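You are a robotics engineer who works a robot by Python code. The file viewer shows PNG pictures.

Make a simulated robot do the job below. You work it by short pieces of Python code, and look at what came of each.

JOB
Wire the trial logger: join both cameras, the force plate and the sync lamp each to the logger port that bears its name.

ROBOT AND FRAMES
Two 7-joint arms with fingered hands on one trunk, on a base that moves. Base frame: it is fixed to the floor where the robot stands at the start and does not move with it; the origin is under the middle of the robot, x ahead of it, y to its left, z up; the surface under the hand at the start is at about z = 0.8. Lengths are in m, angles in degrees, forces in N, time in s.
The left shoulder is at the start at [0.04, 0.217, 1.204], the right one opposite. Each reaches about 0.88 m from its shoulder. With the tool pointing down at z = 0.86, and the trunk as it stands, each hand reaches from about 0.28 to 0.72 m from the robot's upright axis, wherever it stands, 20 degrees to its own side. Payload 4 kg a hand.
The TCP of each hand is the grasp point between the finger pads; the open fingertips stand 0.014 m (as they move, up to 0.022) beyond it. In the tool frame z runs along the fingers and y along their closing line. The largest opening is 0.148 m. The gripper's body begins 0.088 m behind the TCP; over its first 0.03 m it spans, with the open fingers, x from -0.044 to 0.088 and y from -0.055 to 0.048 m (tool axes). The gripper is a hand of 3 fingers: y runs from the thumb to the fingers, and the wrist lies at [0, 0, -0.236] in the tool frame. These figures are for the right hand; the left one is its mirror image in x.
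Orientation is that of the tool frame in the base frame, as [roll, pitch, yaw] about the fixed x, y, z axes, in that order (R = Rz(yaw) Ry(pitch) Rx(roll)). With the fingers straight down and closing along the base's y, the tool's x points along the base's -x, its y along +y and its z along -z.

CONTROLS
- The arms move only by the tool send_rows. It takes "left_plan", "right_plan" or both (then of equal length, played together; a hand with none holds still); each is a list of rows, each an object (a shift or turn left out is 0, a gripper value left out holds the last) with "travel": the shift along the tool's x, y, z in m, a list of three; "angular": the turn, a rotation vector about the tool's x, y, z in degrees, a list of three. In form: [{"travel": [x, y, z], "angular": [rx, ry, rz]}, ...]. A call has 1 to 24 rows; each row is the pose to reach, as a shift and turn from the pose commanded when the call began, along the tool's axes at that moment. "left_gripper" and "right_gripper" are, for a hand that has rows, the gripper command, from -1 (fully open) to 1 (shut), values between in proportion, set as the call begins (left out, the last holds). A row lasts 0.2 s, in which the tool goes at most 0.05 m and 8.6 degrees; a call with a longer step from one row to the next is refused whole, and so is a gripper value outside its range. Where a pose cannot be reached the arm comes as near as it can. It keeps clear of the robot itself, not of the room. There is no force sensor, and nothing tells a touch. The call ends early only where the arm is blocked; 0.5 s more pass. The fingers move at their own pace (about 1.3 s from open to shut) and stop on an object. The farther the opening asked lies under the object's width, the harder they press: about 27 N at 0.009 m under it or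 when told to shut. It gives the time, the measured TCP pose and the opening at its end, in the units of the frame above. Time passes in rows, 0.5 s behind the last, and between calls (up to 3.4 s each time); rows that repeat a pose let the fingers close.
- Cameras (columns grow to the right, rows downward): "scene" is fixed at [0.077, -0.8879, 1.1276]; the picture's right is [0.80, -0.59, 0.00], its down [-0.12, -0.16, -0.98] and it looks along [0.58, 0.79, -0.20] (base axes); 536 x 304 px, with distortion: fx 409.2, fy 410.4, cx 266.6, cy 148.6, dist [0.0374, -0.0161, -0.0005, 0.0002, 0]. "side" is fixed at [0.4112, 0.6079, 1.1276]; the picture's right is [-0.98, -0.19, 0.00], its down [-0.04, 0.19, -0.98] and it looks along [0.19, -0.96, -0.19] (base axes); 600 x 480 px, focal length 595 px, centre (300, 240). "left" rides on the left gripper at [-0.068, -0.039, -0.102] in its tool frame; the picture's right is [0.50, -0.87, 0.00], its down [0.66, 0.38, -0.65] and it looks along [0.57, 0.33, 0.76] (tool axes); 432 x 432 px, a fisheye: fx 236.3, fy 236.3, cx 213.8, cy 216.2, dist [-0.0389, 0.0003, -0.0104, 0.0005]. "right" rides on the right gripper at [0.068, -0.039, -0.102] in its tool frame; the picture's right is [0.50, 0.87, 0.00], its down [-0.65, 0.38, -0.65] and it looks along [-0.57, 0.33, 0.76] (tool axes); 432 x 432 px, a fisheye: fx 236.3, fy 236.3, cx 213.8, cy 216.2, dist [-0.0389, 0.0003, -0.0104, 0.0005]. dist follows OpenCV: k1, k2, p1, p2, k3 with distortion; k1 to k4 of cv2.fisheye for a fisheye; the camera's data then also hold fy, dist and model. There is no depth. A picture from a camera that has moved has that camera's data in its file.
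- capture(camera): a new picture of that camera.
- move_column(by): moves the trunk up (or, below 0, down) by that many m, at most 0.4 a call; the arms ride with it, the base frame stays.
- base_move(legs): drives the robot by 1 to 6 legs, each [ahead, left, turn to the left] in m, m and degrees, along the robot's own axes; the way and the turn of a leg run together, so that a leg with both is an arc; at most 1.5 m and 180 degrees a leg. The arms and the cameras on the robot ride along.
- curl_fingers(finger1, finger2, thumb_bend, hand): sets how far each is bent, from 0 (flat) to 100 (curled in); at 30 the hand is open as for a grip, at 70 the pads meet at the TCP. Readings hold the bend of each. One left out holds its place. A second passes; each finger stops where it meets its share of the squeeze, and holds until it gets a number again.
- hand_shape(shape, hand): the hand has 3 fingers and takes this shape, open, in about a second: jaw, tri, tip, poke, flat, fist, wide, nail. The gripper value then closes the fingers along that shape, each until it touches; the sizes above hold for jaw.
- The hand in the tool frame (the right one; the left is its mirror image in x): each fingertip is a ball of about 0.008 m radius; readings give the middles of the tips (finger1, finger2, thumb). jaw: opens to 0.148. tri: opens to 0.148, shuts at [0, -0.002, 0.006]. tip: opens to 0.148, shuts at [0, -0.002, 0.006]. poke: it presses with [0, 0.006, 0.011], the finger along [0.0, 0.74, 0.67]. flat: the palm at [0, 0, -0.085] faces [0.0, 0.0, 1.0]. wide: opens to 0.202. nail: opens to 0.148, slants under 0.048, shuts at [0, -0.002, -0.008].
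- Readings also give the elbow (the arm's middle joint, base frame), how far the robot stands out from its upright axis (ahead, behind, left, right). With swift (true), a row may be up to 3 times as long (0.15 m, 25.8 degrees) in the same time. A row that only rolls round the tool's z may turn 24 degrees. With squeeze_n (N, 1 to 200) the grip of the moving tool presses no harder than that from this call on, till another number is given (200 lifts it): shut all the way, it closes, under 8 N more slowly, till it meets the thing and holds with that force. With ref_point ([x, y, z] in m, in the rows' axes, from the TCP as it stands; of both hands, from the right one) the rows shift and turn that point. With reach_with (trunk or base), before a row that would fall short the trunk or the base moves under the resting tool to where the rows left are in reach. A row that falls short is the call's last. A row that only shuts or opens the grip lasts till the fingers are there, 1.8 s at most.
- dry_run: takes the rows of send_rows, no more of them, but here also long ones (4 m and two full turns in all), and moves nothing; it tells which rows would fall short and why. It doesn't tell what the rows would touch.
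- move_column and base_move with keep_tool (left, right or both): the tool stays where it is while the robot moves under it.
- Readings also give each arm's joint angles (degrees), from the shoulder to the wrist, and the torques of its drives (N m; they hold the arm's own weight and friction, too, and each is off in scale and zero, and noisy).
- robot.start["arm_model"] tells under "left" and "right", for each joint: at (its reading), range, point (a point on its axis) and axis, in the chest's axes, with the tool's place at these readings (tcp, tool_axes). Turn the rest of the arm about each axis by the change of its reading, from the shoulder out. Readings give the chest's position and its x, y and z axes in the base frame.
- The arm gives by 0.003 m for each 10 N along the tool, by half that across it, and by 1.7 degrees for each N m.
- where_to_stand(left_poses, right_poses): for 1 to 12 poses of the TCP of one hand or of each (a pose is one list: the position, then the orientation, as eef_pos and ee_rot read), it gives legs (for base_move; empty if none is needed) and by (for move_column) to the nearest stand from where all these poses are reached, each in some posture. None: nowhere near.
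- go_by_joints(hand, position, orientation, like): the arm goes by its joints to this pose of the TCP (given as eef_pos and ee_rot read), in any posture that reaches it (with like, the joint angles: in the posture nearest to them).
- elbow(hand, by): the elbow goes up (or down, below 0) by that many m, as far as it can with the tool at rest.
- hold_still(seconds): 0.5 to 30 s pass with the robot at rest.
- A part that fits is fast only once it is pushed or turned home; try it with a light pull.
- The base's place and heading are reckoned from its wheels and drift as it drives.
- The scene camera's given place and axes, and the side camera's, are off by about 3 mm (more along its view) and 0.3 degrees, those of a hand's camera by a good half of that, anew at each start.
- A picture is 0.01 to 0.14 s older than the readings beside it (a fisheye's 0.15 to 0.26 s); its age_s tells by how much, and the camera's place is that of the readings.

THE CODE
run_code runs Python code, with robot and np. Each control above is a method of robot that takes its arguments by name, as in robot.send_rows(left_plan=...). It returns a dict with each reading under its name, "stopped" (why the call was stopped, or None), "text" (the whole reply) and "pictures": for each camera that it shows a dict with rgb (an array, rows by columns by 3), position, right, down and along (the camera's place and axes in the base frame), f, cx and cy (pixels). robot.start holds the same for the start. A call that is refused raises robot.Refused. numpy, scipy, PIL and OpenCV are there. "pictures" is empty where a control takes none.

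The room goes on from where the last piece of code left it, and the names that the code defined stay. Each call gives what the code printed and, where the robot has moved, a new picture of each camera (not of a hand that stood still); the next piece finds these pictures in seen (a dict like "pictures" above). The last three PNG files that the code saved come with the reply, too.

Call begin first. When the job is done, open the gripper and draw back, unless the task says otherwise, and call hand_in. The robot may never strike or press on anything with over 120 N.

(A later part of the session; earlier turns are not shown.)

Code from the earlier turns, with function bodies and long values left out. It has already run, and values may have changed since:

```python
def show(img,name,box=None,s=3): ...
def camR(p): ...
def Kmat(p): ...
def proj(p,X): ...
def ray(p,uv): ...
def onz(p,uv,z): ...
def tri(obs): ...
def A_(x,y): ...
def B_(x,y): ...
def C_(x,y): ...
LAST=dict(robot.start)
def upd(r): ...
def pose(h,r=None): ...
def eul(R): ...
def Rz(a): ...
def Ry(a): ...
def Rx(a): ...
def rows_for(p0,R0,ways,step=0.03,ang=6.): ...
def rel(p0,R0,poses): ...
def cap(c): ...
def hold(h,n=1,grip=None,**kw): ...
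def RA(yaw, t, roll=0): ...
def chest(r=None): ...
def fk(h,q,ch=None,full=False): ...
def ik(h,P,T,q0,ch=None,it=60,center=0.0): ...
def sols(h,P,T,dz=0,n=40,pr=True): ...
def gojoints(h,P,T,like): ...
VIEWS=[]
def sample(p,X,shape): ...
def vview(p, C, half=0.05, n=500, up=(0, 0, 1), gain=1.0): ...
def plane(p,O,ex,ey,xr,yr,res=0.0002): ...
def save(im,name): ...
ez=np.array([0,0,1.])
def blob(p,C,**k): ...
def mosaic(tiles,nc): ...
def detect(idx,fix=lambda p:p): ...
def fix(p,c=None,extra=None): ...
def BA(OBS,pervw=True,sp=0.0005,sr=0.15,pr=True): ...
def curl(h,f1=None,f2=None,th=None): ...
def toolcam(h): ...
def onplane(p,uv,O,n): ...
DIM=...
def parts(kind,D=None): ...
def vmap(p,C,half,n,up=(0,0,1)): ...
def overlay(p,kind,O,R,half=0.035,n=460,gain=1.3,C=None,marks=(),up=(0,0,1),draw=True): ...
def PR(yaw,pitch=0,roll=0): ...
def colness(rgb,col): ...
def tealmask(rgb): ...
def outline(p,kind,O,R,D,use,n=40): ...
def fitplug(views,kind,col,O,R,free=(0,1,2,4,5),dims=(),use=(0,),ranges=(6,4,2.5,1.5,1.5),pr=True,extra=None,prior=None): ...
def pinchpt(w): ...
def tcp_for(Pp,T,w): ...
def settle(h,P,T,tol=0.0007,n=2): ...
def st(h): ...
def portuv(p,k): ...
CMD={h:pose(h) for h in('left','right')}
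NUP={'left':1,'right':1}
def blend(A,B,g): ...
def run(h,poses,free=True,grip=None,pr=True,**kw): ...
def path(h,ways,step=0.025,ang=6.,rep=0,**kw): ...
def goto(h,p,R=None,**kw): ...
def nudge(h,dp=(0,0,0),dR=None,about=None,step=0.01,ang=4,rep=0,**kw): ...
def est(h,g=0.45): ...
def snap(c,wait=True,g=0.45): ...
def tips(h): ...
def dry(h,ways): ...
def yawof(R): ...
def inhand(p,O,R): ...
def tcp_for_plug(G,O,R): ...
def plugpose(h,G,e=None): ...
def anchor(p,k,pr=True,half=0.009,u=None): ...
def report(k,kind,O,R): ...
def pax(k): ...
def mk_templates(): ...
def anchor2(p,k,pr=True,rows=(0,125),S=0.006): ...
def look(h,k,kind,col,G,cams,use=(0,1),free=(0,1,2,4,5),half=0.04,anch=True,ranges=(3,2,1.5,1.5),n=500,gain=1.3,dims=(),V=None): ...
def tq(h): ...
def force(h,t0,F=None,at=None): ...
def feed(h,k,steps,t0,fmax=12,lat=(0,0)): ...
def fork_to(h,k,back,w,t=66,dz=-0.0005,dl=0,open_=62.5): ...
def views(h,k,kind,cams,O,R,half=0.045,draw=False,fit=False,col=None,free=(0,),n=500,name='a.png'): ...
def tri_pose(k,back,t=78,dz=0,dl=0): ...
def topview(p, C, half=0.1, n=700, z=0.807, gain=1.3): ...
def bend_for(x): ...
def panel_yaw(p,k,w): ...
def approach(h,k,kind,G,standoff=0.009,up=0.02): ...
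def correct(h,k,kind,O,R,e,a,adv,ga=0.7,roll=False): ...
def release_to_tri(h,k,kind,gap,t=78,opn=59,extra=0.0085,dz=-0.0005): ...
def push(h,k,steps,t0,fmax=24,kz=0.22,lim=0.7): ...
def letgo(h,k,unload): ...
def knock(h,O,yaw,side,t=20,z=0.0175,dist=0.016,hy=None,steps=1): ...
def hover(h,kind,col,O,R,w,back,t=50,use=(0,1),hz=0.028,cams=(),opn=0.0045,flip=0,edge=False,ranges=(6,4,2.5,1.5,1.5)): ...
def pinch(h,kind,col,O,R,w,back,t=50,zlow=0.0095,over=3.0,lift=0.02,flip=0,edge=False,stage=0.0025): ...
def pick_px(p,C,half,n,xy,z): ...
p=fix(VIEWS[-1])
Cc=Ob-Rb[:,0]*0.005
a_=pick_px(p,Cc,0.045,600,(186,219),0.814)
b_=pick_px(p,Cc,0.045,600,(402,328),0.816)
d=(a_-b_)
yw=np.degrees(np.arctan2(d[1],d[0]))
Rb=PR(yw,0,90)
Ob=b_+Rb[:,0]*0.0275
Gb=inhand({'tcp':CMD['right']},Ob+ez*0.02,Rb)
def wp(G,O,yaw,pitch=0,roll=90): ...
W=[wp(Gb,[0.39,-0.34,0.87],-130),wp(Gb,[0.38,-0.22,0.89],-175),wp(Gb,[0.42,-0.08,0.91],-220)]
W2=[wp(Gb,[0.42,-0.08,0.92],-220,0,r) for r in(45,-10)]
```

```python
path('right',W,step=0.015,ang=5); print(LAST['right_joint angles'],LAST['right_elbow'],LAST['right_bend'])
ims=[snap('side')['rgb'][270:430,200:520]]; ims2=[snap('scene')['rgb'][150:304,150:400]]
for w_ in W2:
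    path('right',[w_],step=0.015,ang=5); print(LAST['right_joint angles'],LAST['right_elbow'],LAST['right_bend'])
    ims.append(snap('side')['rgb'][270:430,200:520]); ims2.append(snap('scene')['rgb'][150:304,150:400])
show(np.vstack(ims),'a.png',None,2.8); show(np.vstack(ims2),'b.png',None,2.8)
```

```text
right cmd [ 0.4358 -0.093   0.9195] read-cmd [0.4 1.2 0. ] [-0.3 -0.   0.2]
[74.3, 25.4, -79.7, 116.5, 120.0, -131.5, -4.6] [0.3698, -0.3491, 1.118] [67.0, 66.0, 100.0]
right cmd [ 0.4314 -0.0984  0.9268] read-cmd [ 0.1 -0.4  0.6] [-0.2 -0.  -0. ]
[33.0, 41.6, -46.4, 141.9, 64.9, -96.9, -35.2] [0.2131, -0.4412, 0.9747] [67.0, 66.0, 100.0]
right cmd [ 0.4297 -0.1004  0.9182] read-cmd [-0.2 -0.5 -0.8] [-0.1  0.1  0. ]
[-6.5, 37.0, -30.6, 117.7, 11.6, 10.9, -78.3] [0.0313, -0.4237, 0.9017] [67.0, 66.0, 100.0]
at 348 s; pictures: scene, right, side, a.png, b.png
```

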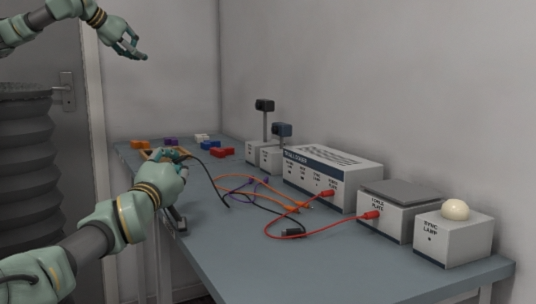

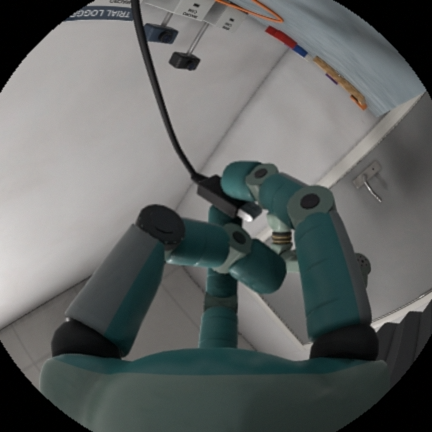

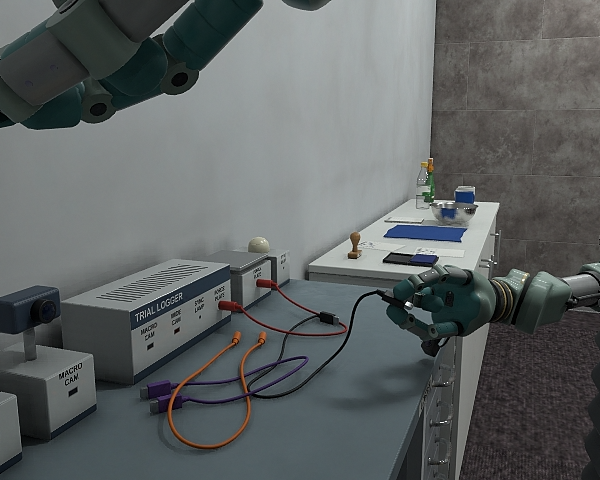

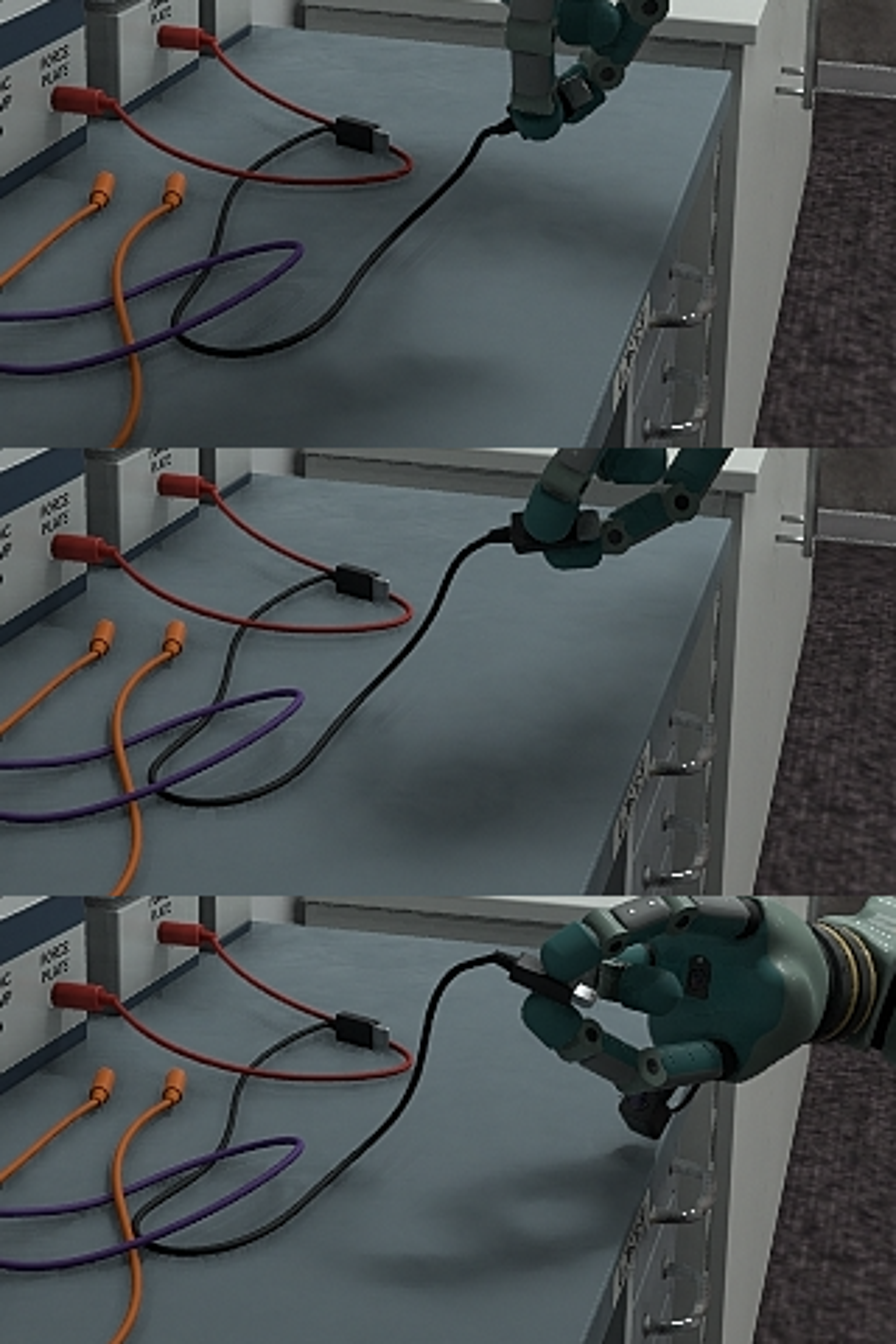

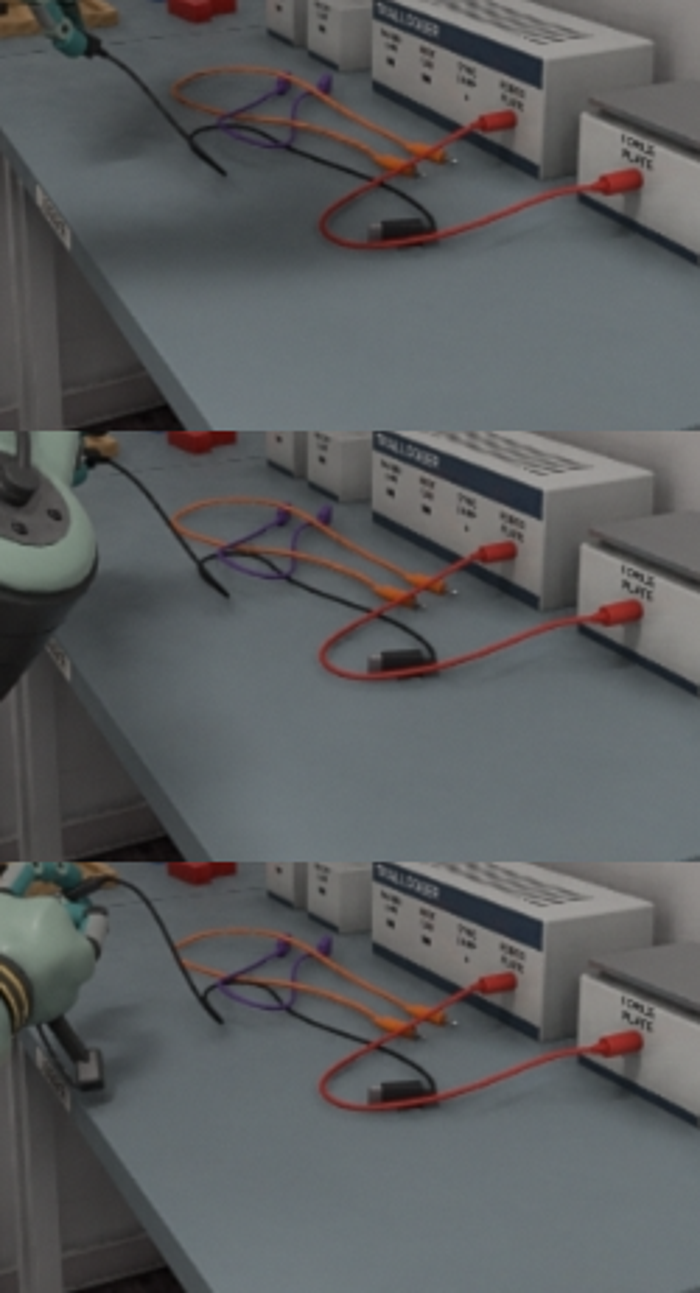

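```python
p=snap('right'); s=snap('side'); c=snap('scene')
O_,R_=plugpose('right',Gb,p['tcp'])
T_=[overlay(q,'usb',O_,R_,0.035,460,gain=1.6) for q in(p,s,c)]
T_+=[overlay(q,'usb',O_,R_,0.035,460,gain=2.2,draw=False) for q in(p,s,c)]
save(mosaic(T_,3),'a.png'); print(LAST['right_fingertips'])
```

```text
[[0.0111, 0.0069, 0.007], [-0.008, 0.0133, 0.0079], [0.0003, 0.0272, -0.0401]]
at 349 s; pictures: scene, side, a.png
```

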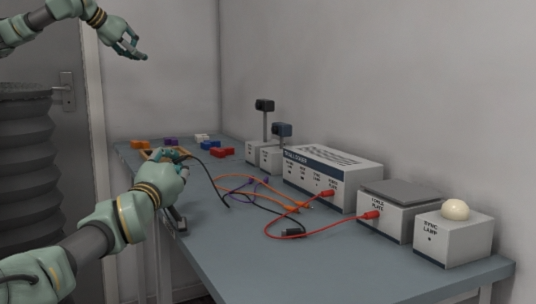

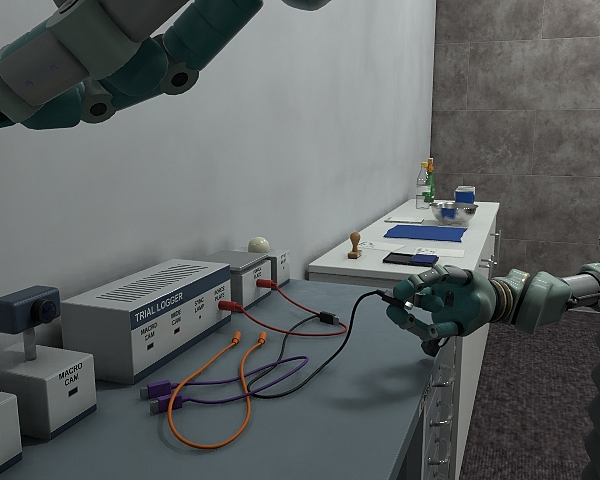

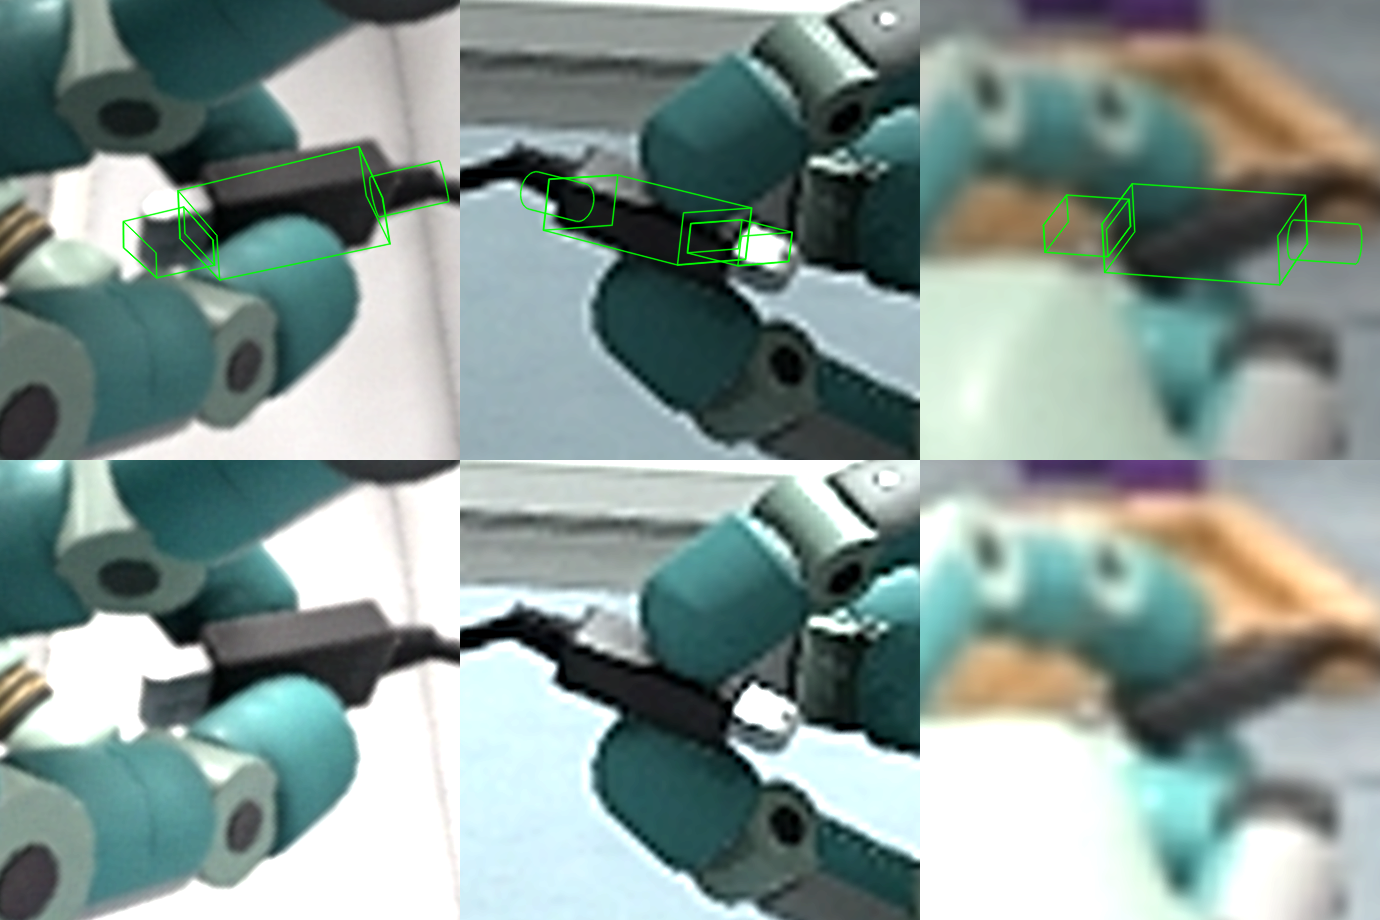

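```python
path('right',[wp(Gb,[0.42,-0.08,0.92],-220,0,45)],step=0.015,ang=5); print(LAST['right_joint angles'],LAST['right_elbow'])
W=[wp(Gb,[0.42,-0.08,0.91],-220),wp(Gb,[0.39,-0.22,0.88],-170),wp(Gb,[0.41,-0.33,0.85],-125)]
dry('right',W)
```

```text
right cmd [ 0.4316 -0.0983  0.9269] read-cmd [1.  0.  1.3] [-0.1  0.1 -0.1]
[32.5, 41.2, -45.7, 141.7, 65.2, -97.2, -35.6] [0.2126, -0.4428, 0.9738]
every row is in reach
at 352 s; pictures: scene, right, side
```

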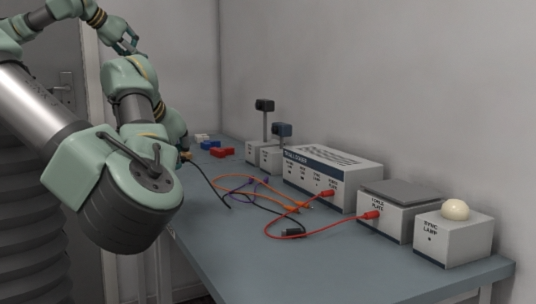

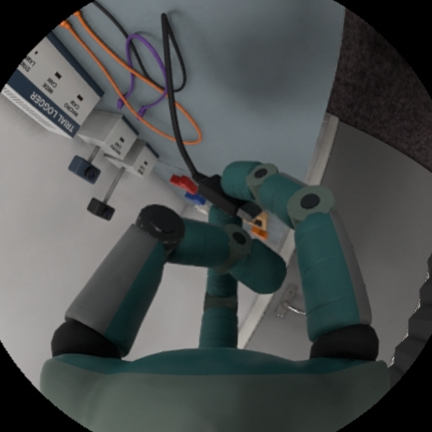

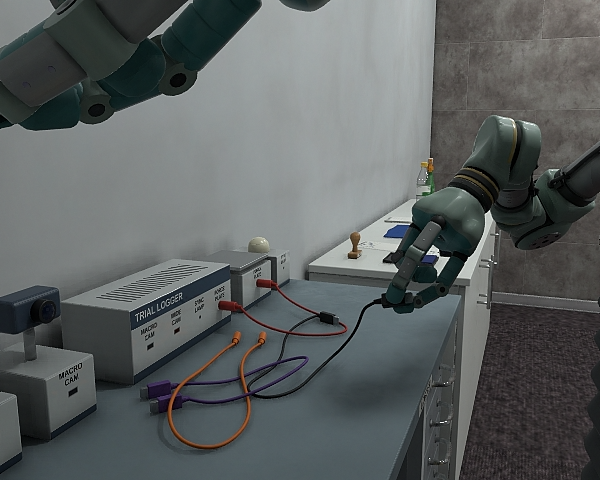

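```python
path('right',W,step=0.015,ang=5); print(LAST['right_joint angles'],LAST['right_elbow'],LAST['right_bend'])
path('right',[wp(Gb,[0.41,-0.33,0.816],-125)],step=0.008); t0=tq('right')
path('right',[wp(Gb,[0.41,-0.33,0.8095],-125)],step=0.003,free=False); print(force('right',t0))
p=snap('right')
curl('right',61,61); curl('right',60,60)
nudge('right',ez*0.05,step=0.01)
save(np.hstack([vview(q,[0.415,-0.32,0.81],0.05,500,gain=1.5)[0] for q in(p,snap('right'),snap('side'))]),'a.png')
```

```text
right cmd [ 0.4221 -0.3132  0.8594] read-cmd [ 2.3 -0.1 -0.6] [ 0.  -0.1  0.1]
[26.8, 47.1, -21.4, 116.4, 113.9, -137.8, -144.4] [0.1825, -0.4759, 0.9894] [67.0, 66.0, 100.0]
right cmd [ 0.4217 -0.3132  0.8253] read-cmd [-0.7 -0.3 -1.2] [-0.1 -0.1  0. ]
right cmd [ 0.4218 -0.3132  0.819 ] read-cmd [-1.4  0.9 -0.5] [-0.1 -0.  -0.1]
[ 0.9984 -0.1872  0.5216]
bend [62.0, 61.0, 100.0] tips [[0.0185, 0.0074, 0.0074], [-0.0186, 0.014, 0.0076], [-0.0009, 0.0294, -0.0376]] w 0.0392
bend [62.0, 60.0, 100.0] tips [[0.0167, 0.0164, 0.0075], [-0.0227, 0.0134, 0.0058], [-0.0009, 0.0294, -0.0376]] w 0.0349
right cmd [ 0.4217 -0.3132  0.8687] read-cmd [-0.4 -0.2 -1.7] [-0.1 -0.1  0. ]
at 367 s; pictures: scene, right, side, a.png
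```

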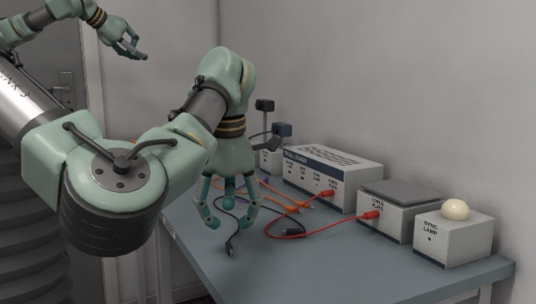

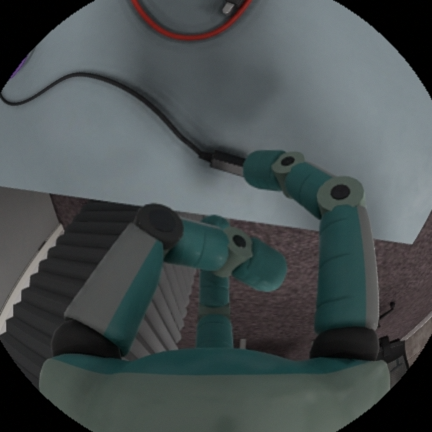

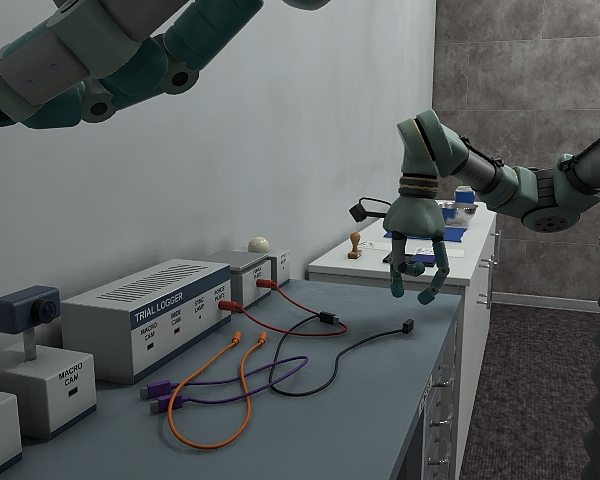

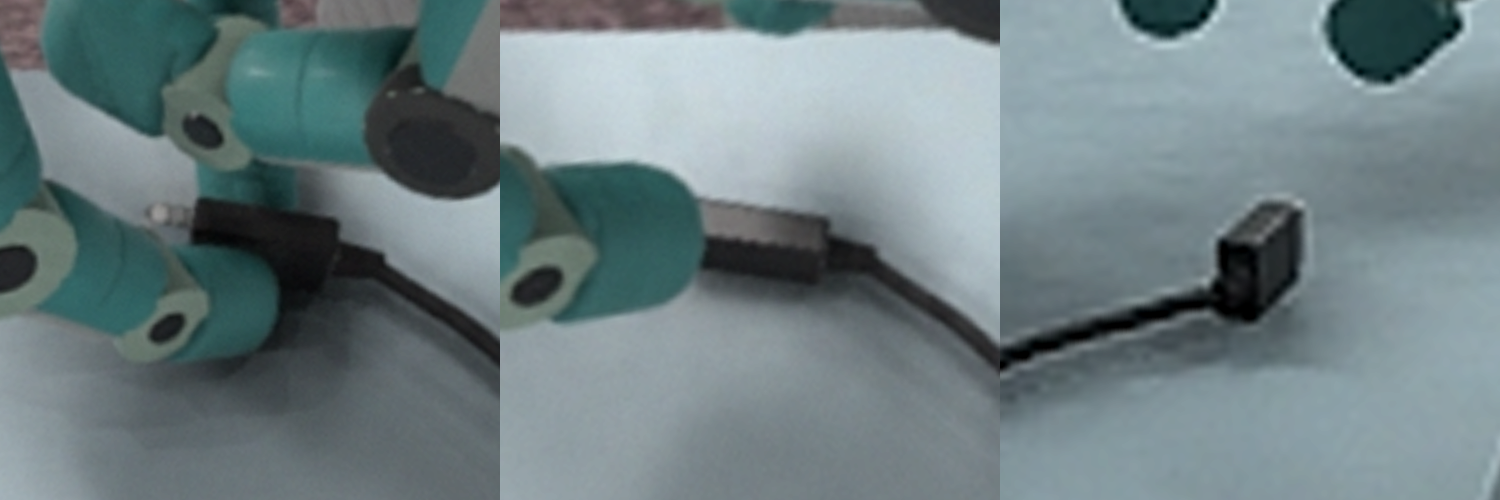

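```python
P=CMD['right'][0]+ez*0.03
W=[(P,RA(0,10)),(np.array([0.58,-0.24,0.92]),RA(-50,25)),(np.array([0.645,-0.20,0.875]),RA(-80,35))]
dry('right',W+[(np.array([0.664,-0.212,0.82]),RA(-80,35))])
sols('right',[0.664,-0.212,0.82],RA(-80,35))
```

```text
every row is in reach
  m9 [ 68. -11.  -8.  11. 118.  99.  68.] [ 0.38 -0.14  1.1 ]
  m9 [ 68. -11. -16.  11. 125. 100.  69.] [ 0.38 -0.14  1.1 ]
  m9 [ 68. -11. -17.  11. 126. 100.  69.] [ 0.38 -0.14  1.1 ]
  m9 [  68.  -10.  -33.   11.   24. -100.  -48.] [ 0.38 -0.14  1.1 ]
  m8 [ 68. -15.  34.  11. -45. -95. -55.] [ 0.38 -0.14  1.1 ]
  m7 [ 70. -16.  60.  11. -72. -91. -57.] [ 0.38 -0.14  1.1 ]
at 367 s; pictures: scene, side
```

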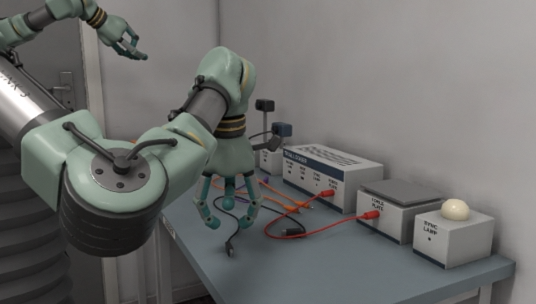

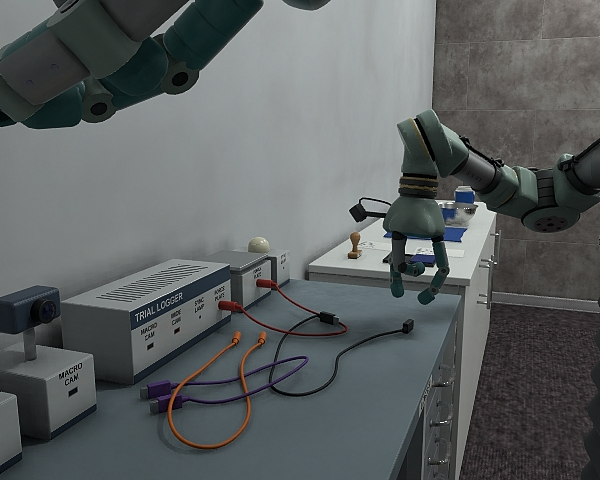

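```python
path('right',[(np.array([0.45,-0.31,0.93]),RA(0,15)),(np.array([0.56,-0.26,1.0]),RA(-40,25))],ang=7)
def column(dz):
    z0=LAST['chest position'][2]; upd(robot.move_column(by=dz)); upd(robot.hold_still(seconds=0.5))
    for h in CMD: CMD[h]=blend((CMD[h][0]+ez*(LAST['chest position'][2]-z0),CMD[h][1]),pose(h),0.5); NUP[h]=2; print(h,CMD[h][0],pose(h)[0])
column(-0.08); print(LAST['chest position'],LAST['right_joint angles'])
W=[(np.array([0.645,-0.215,0.88]),RA(-80,35))]
dry('right',W+[(np.array([0.664,-0.212,0.82]),RA(-80,35))])
path('right',W,step=0.015); print(LAST['right_joint angles'],LAST['right_elbow'],LAST['chest position'])
p=snap('right'); 
Oo,Ro,D=fitplug([p,fix(VIEWS[4]),fix(VIEWS[17])],'orange','orange',[0.669,-0.236,0.805],PR(-81),free=(0,1,2,5),dims=('r','L'))
save(mosaic([overlay(q,'orange',Oo,Ro,0.035,500) for q in(p,fix(VIEWS[4]),fix(VIEWS[17]))],3),'a.png')
```

```text
right cmd [ 0.56   -0.2601  0.9998] read-cmd [-0.3 -0.8 -1.2] [-0.4 -0.   0. ]
left [0.5504 0.4181 1.069 ] [0.5507 0.4168 1.0682]
right [ 0.56   -0.2607  0.9189] [ 0.5601 -0.2612  0.9177]
[0.0052, 0.0025, 1.122] [76.0, 38.9, -67.2, 106.4, 113.5, -143.7, -27.5]
every row is in reach
right cmd [ 0.6451 -0.2157  0.8801] read-cmd [ 0.2 -2.2  0.4] [ 0.   0.3 -0.1]
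[82.1, 11.6, -82.7, 57.1, 105.8, -141.5, -5.3] [0.3994, -0.2634, 1.08] [0.0055, 0.0027, 1.1244]
O [ 0.6842 -0.2408  0.7899] ypr [-79.9   0.    0. ] {'r': np.float64(6.13), 'L': np.float64(31.51)} n [53, 93, 9] med 0.17 sd [0.3  0.35 0.45 0.38 0.05 0.34]
at 375 s; pictures: scene, right, left, side, a.png
```

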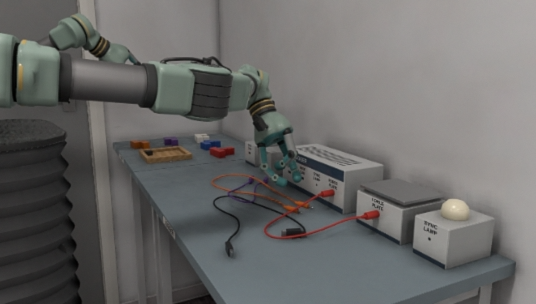

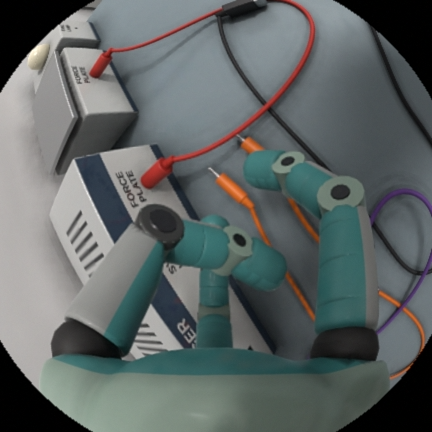

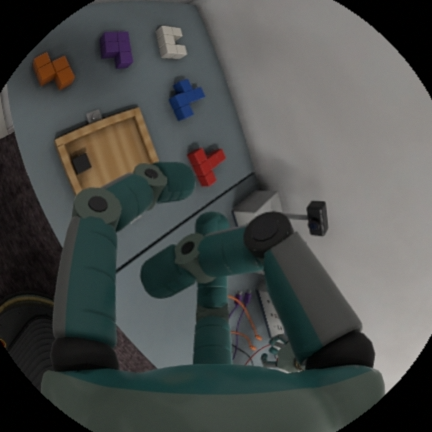

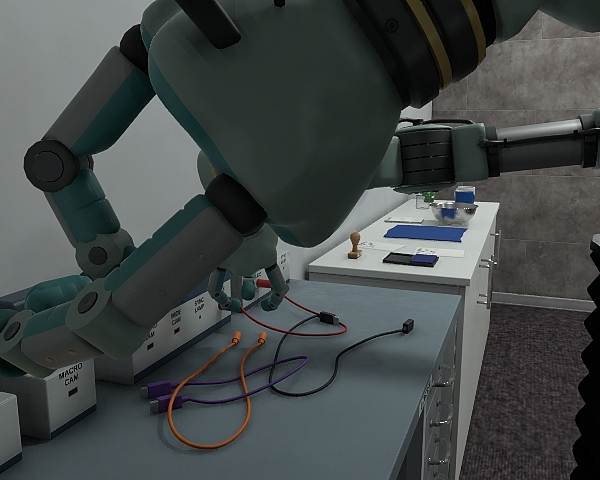

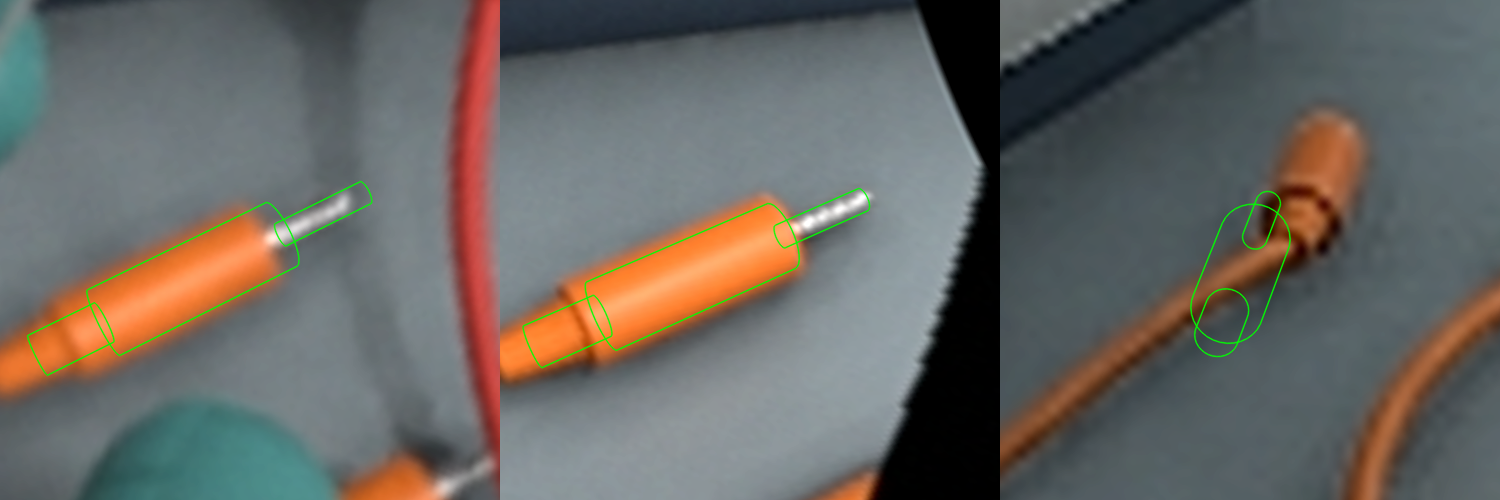

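```python
def tealmask(rgb):
    f=rgb.astype(np.float32); r,g,b=f[...,0],f[...,1],f[...,2]
    th=0.125 if rgb.shape[:2]==(480,600) else 0.085
    return ((g-r)/(r+g+b+20)>th)|(f.sum(2)<8)
goto('left',[0.55,0.40,1.22],RA(10,70),step=0.03)
Oo,Ro,D=fitplug([p,fix(VIEWS[4]),fix(VIEWS[17])],'orange','orange',[0.669,-0.236,0.8053],PR(-81),free=(0,1,5),dims=('r','L'))
DIM['orange'].update(r=0.005,L=0.028,pl=0.014,br=0.0035)
Oo[2]=0.805
Oo,Ro=hover('right','orange','orange',Oo,Ro,0.010,0.017,t=35,use=(0,),cams=('side',))
```

```text
left cmd [0.5495 0.4008 1.2191] read-cmd [-1.4  2.4 -2.6] [-0.   0.1  0.1]
O [ 0.6715 -0.2354  0.8053] ypr [-79.8   0.    0. ] {'r': np.float64(5.45), 'L': np.float64(27.49)} n [7, 90, 20] med 0.11 sd [0.2  0.11 0.4  0.04 0.35]
right cmd [ 0.6693 -0.2216  0.8524] read-cmd [ 0.8  0.6 -0.5] [ 0.2 -0.2  0.1]
bend [62.0, 62.0, 100.0] tips [[0.02, 0.0112, 0.006], [-0.0205, 0.0114, 0.0053], [-0.0009, 0.0294, -0.0376]] w 0.0363
right cmd [ 0.669  -0.2216  0.8375] read-cmd [-0.3  0.7 -0. ] [ 0.1 -0.1  0.1]
[78.2, 6.8, -80.4, 43.7, 89.5, -127.3, -21.3]
O [ 0.6741 -0.2353  0.805 ] ypr [-80.5   0.    0. ] {} n [64, 12] med 0.22 sd [0.14 0.17 0.58]
at 382 s; pictures: scene, right, left, side, b.png
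```

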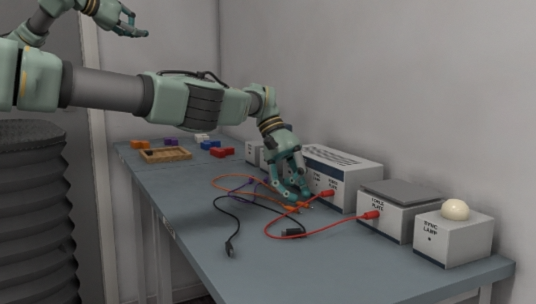

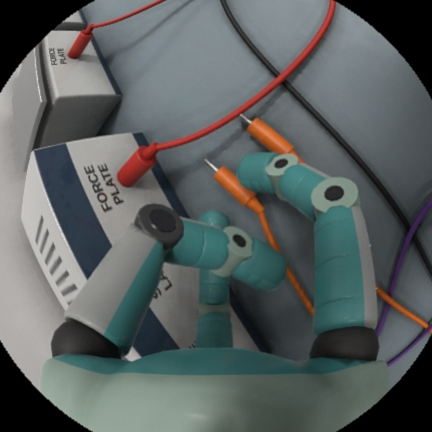

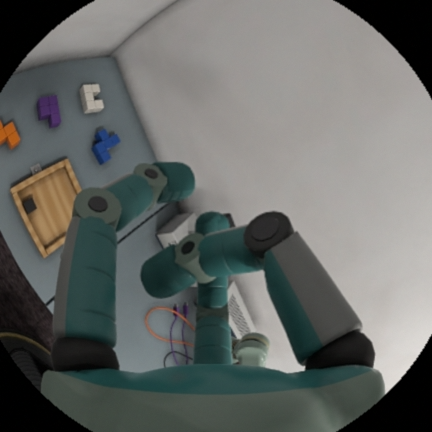

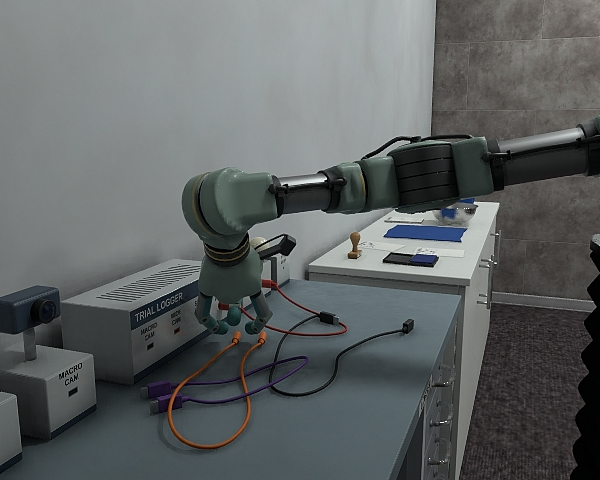

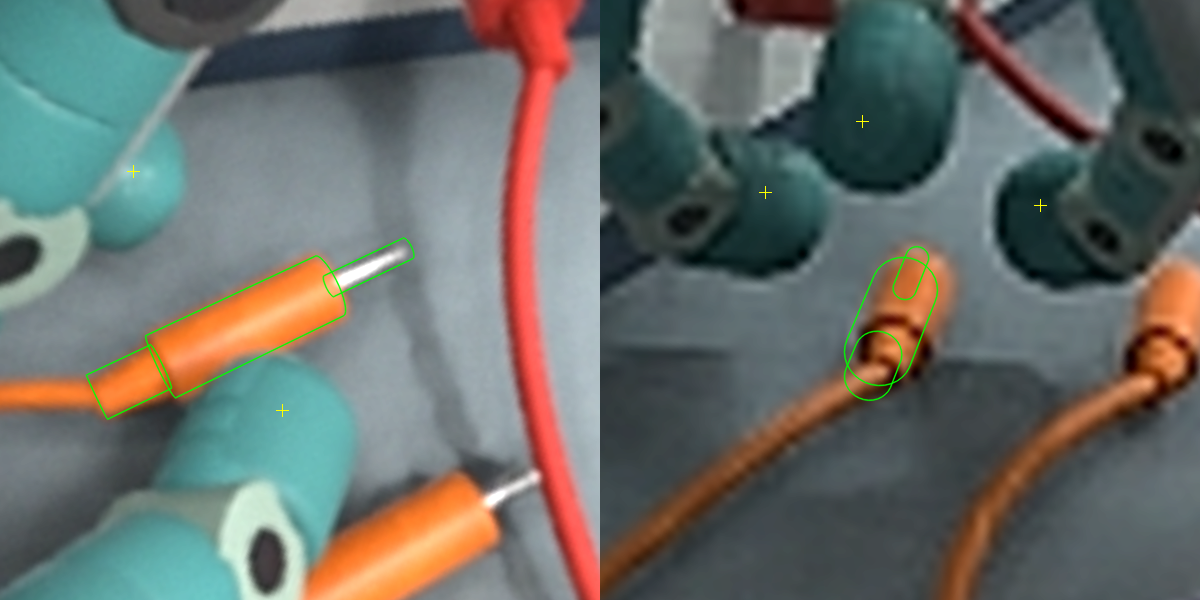

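```python
curl('right',63,63)
Go=pinch('right','orange','orange',Oo,Ro,0.0095,0.017,t=35,zlow=0.0088,over=2.3,stage=0.002)
save(overlay(snap('side'),'orange',*plugpose('right',Go),0.04,500,marks=tips('right')),'b.png')
```

```text
bend [63.0, 63.0, 100.0] tips [[0.0184, 0.0105, 0.0051], [-0.0185, 0.0103, 0.0063], [-0.0009, 0.0294, -0.0376]] w 0.0364
F [0.8 0.5 0.1]
bend [66.0, 66.0, 100.0] tips [[0.0138, 0.0079, 0.0064], [-0.0144, 0.0075, 0.0059], [-0.0009, 0.0294, -0.0376]] w 0.0355
right cmd [ 0.6718 -0.2215  0.8183] read-cmd [ 0.  -0.  -0.6] [-0.1  0.2 -0.3]
F [-0.8  0.3  0.7]
bend [68.0, 68.0, 100.0] tips [[0.0101, 0.005, 0.0055], [-0.0109, 0.0043, 0.0062], [0.0, 0.0281, -0.0401]] w 0.0371
right cmd [ 0.6718 -0.2215  0.8383] read-cmd [-1.5 -0.2 -0.1] [-0.   0.1 -0.3]
[69.0, 68.0, 100.0] [[0.0094, 0.0055, 0.0059], [-0.0109, 0.0043, 0.0062]]
O [ 0.6738 -0.2384  0.825 ] ypr [-81.9   0.    0. ] {} n [42] med 0.27 sd [0.13 0.27 1.74]
at 393 s; pictures: scene, side, a.png, b.png
```

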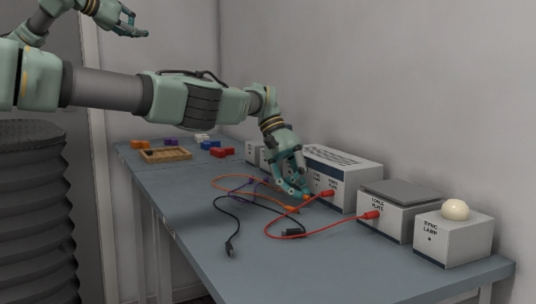

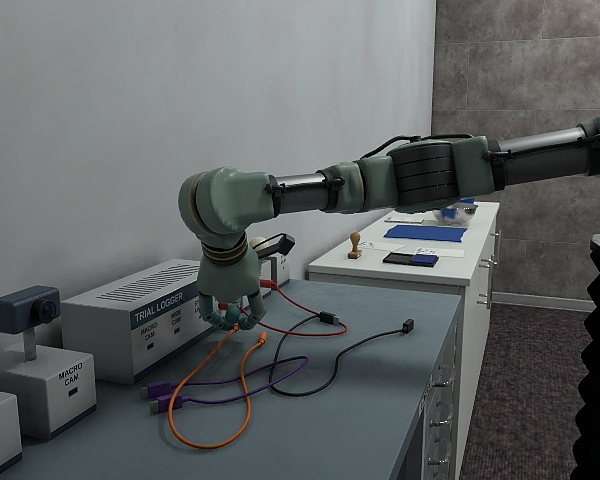

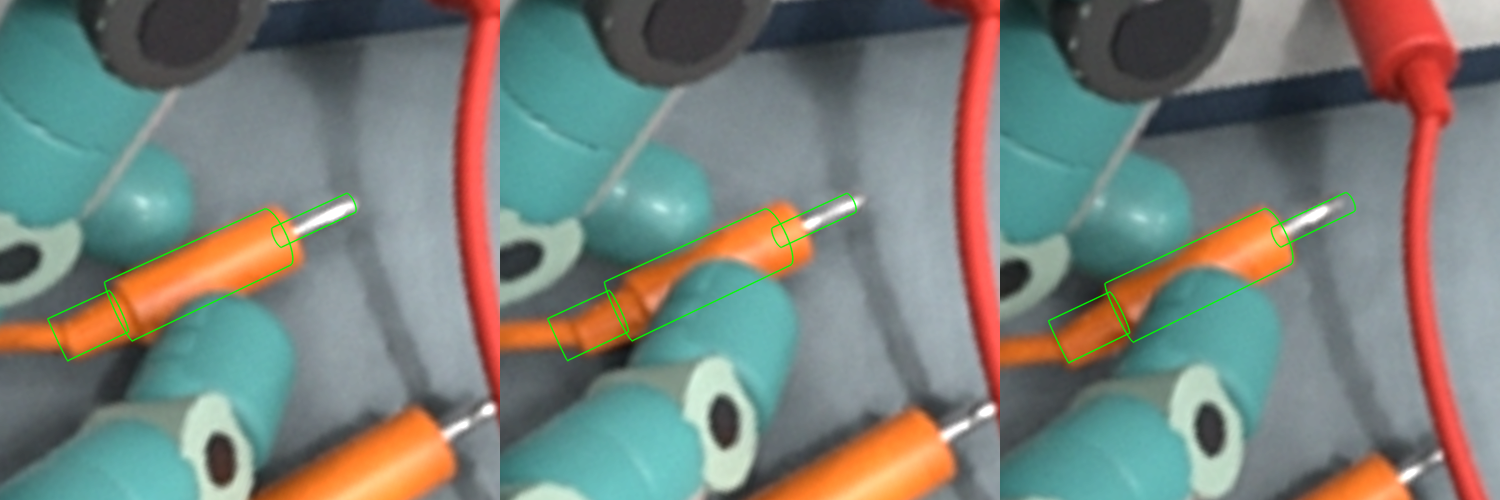

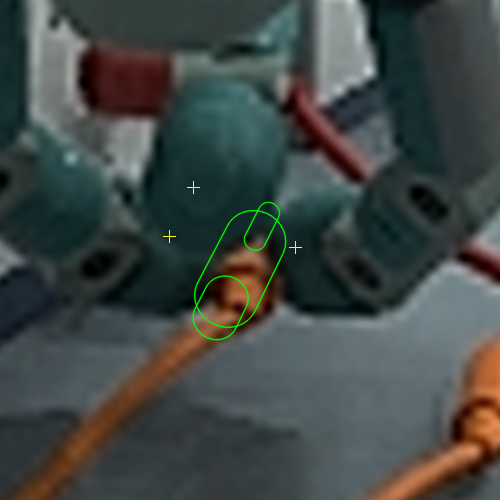

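```python
def wo(O,yaw,pitch=0): return tcp_for_plug(Go,np.array(O,float),PR(yaw,pitch,0))
W=[wo([0.665,-0.21,0.86],-78),wo([0.65,-0.15,0.96],-40,-15),wo([0.63,-0.03,1.10],0,-35),wo([0.62,0.06,1.22],10,-50)]
dry('right',W+[wo([0.60,0.12,1.38],15,-65)])
ims=[]
for w_ in W:
    path('right',[w_],step=0.015,ang=5); ims.append(snap('side')['rgb'][100:480,60:440])
print(LAST['right_joint angles'],LAST['right_bend'])
show(mosaic(ims,2),'a.png',None,1.6)
```

```text
every row is in reach
right cmd [ 0.6611 -0.193   0.8733] read-cmd [-2.4  2.2 -0.4] [-0.2  0.1  0.2]
right cmd [ 0.6348 -0.137   0.9686] read-cmd [0.1 1.1 0.7] [ 0.2  0.3 -0.1]
right cmd [ 0.6079 -0.0299  1.1016] read-cmd [-3.   0.4  3.3] [-0.  -0.1 -0. ]
right cmd [0.5991 0.0563 1.2157] read-cmd [-0.1 -0.5  1.6] [-0.  -0.3  0. ]
[100.4, 12.2, -79.8, 113.3, 55.9, -113.6, -60.6] [69.0, 68.0, 100.0]
at 406 s; pictures: scene, right, side, a.png
```

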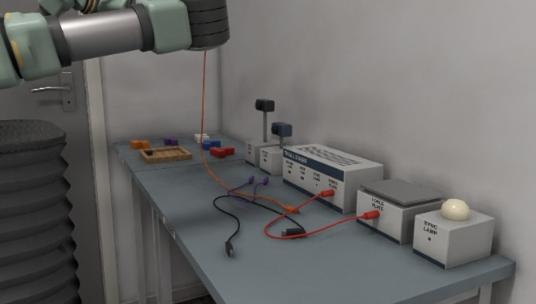

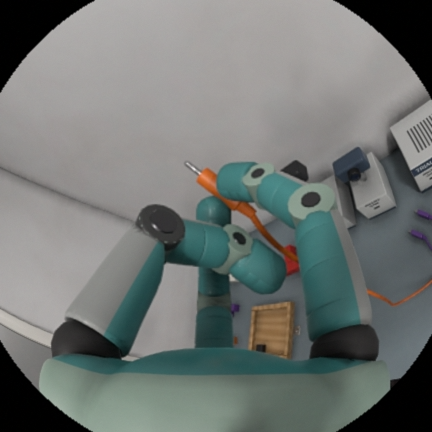

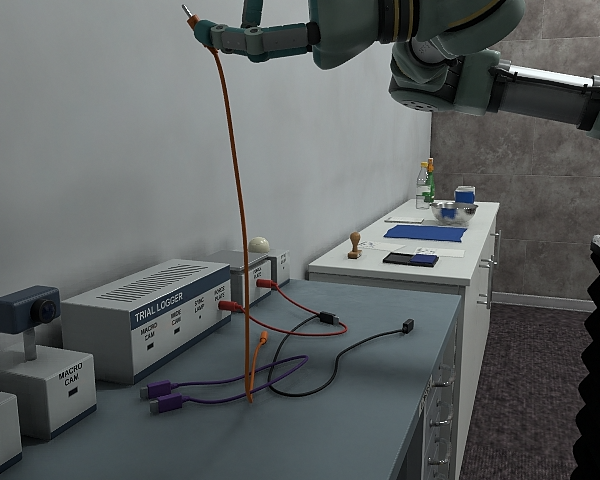

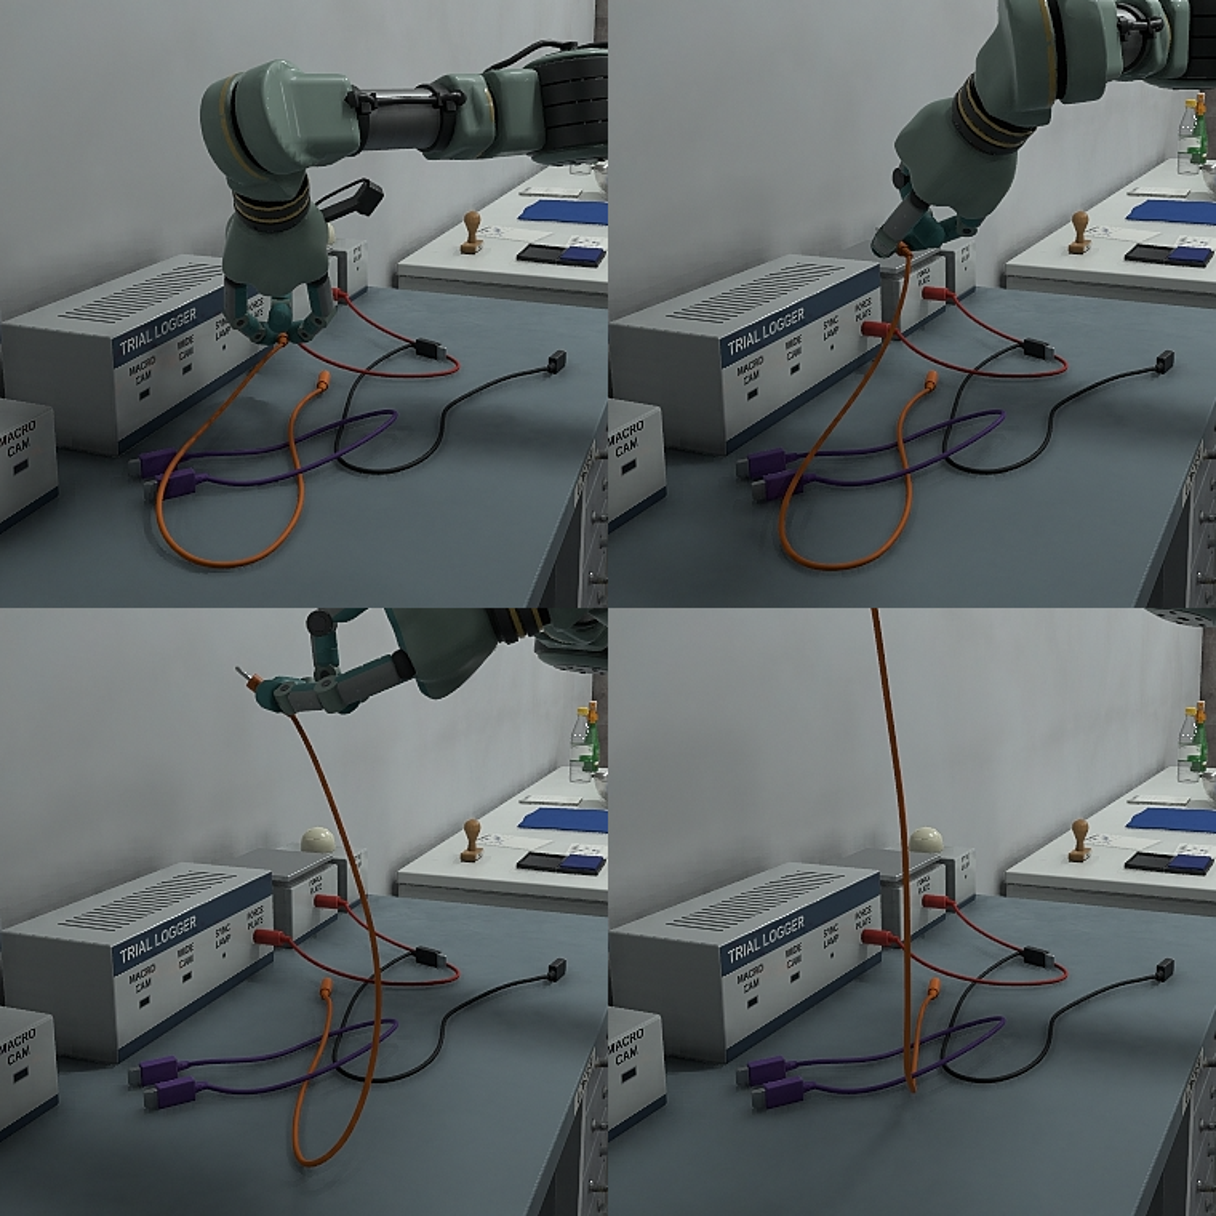

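```python
dry('left',[(np.array([0.45,0.56,1.24]),RA(35,70))]); goto('left',[0.45,0.56,1.24],RA(35,70),step=0.03); print(LAST['left_elbow'],LAST['stands out'])
W=[wo([0.60,0.18,1.27],25,-55),wo([0.585,0.25,1.33],35,-60),wo([0.575,0.27,1.42],40,-65)]
dry('right',W)
ims=[]
for w_ in W:
    path('right',[w_],step=0.012,ang=5); ims.append(snap('side')['rgb'][200:480,60:440])
print(LAST['right_joint angles'],LAST['right_bend'])
show(mosaic(ims,2),'a.png',None,1.8)
```

```text
every row is in reach
left cmd [0.45   0.5594 1.2398] read-cmd [-0.2 -2.3 -0.8] [-0.  -0.3 -0.2]
[0.1081, 0.5769, 1.1472] [0.617, 0.276, 0.65, 0.326]
every row is in reach
right cmd [0.5812 0.171  1.2637] read-cmd [-0.  -1.8 -0.2] [-0.2  0.  -0.2]
right cmd [0.5684 0.2386 1.322 ] read-cmd [-1.3  0.5  0.7] [-0.1 -0.1 -0. ]
right cmd [0.5603 0.2574 1.4105] read-cmd [ 0.9 -1.3  1.9] [0.2 0.2 0.3]
[115.1, -3.8, -74.2, 81.9, 39.7, -59.3, -87.7] [69.0, 68.0, 100.0]
at 417 s; pictures: scene, right, left, side, a.png
```

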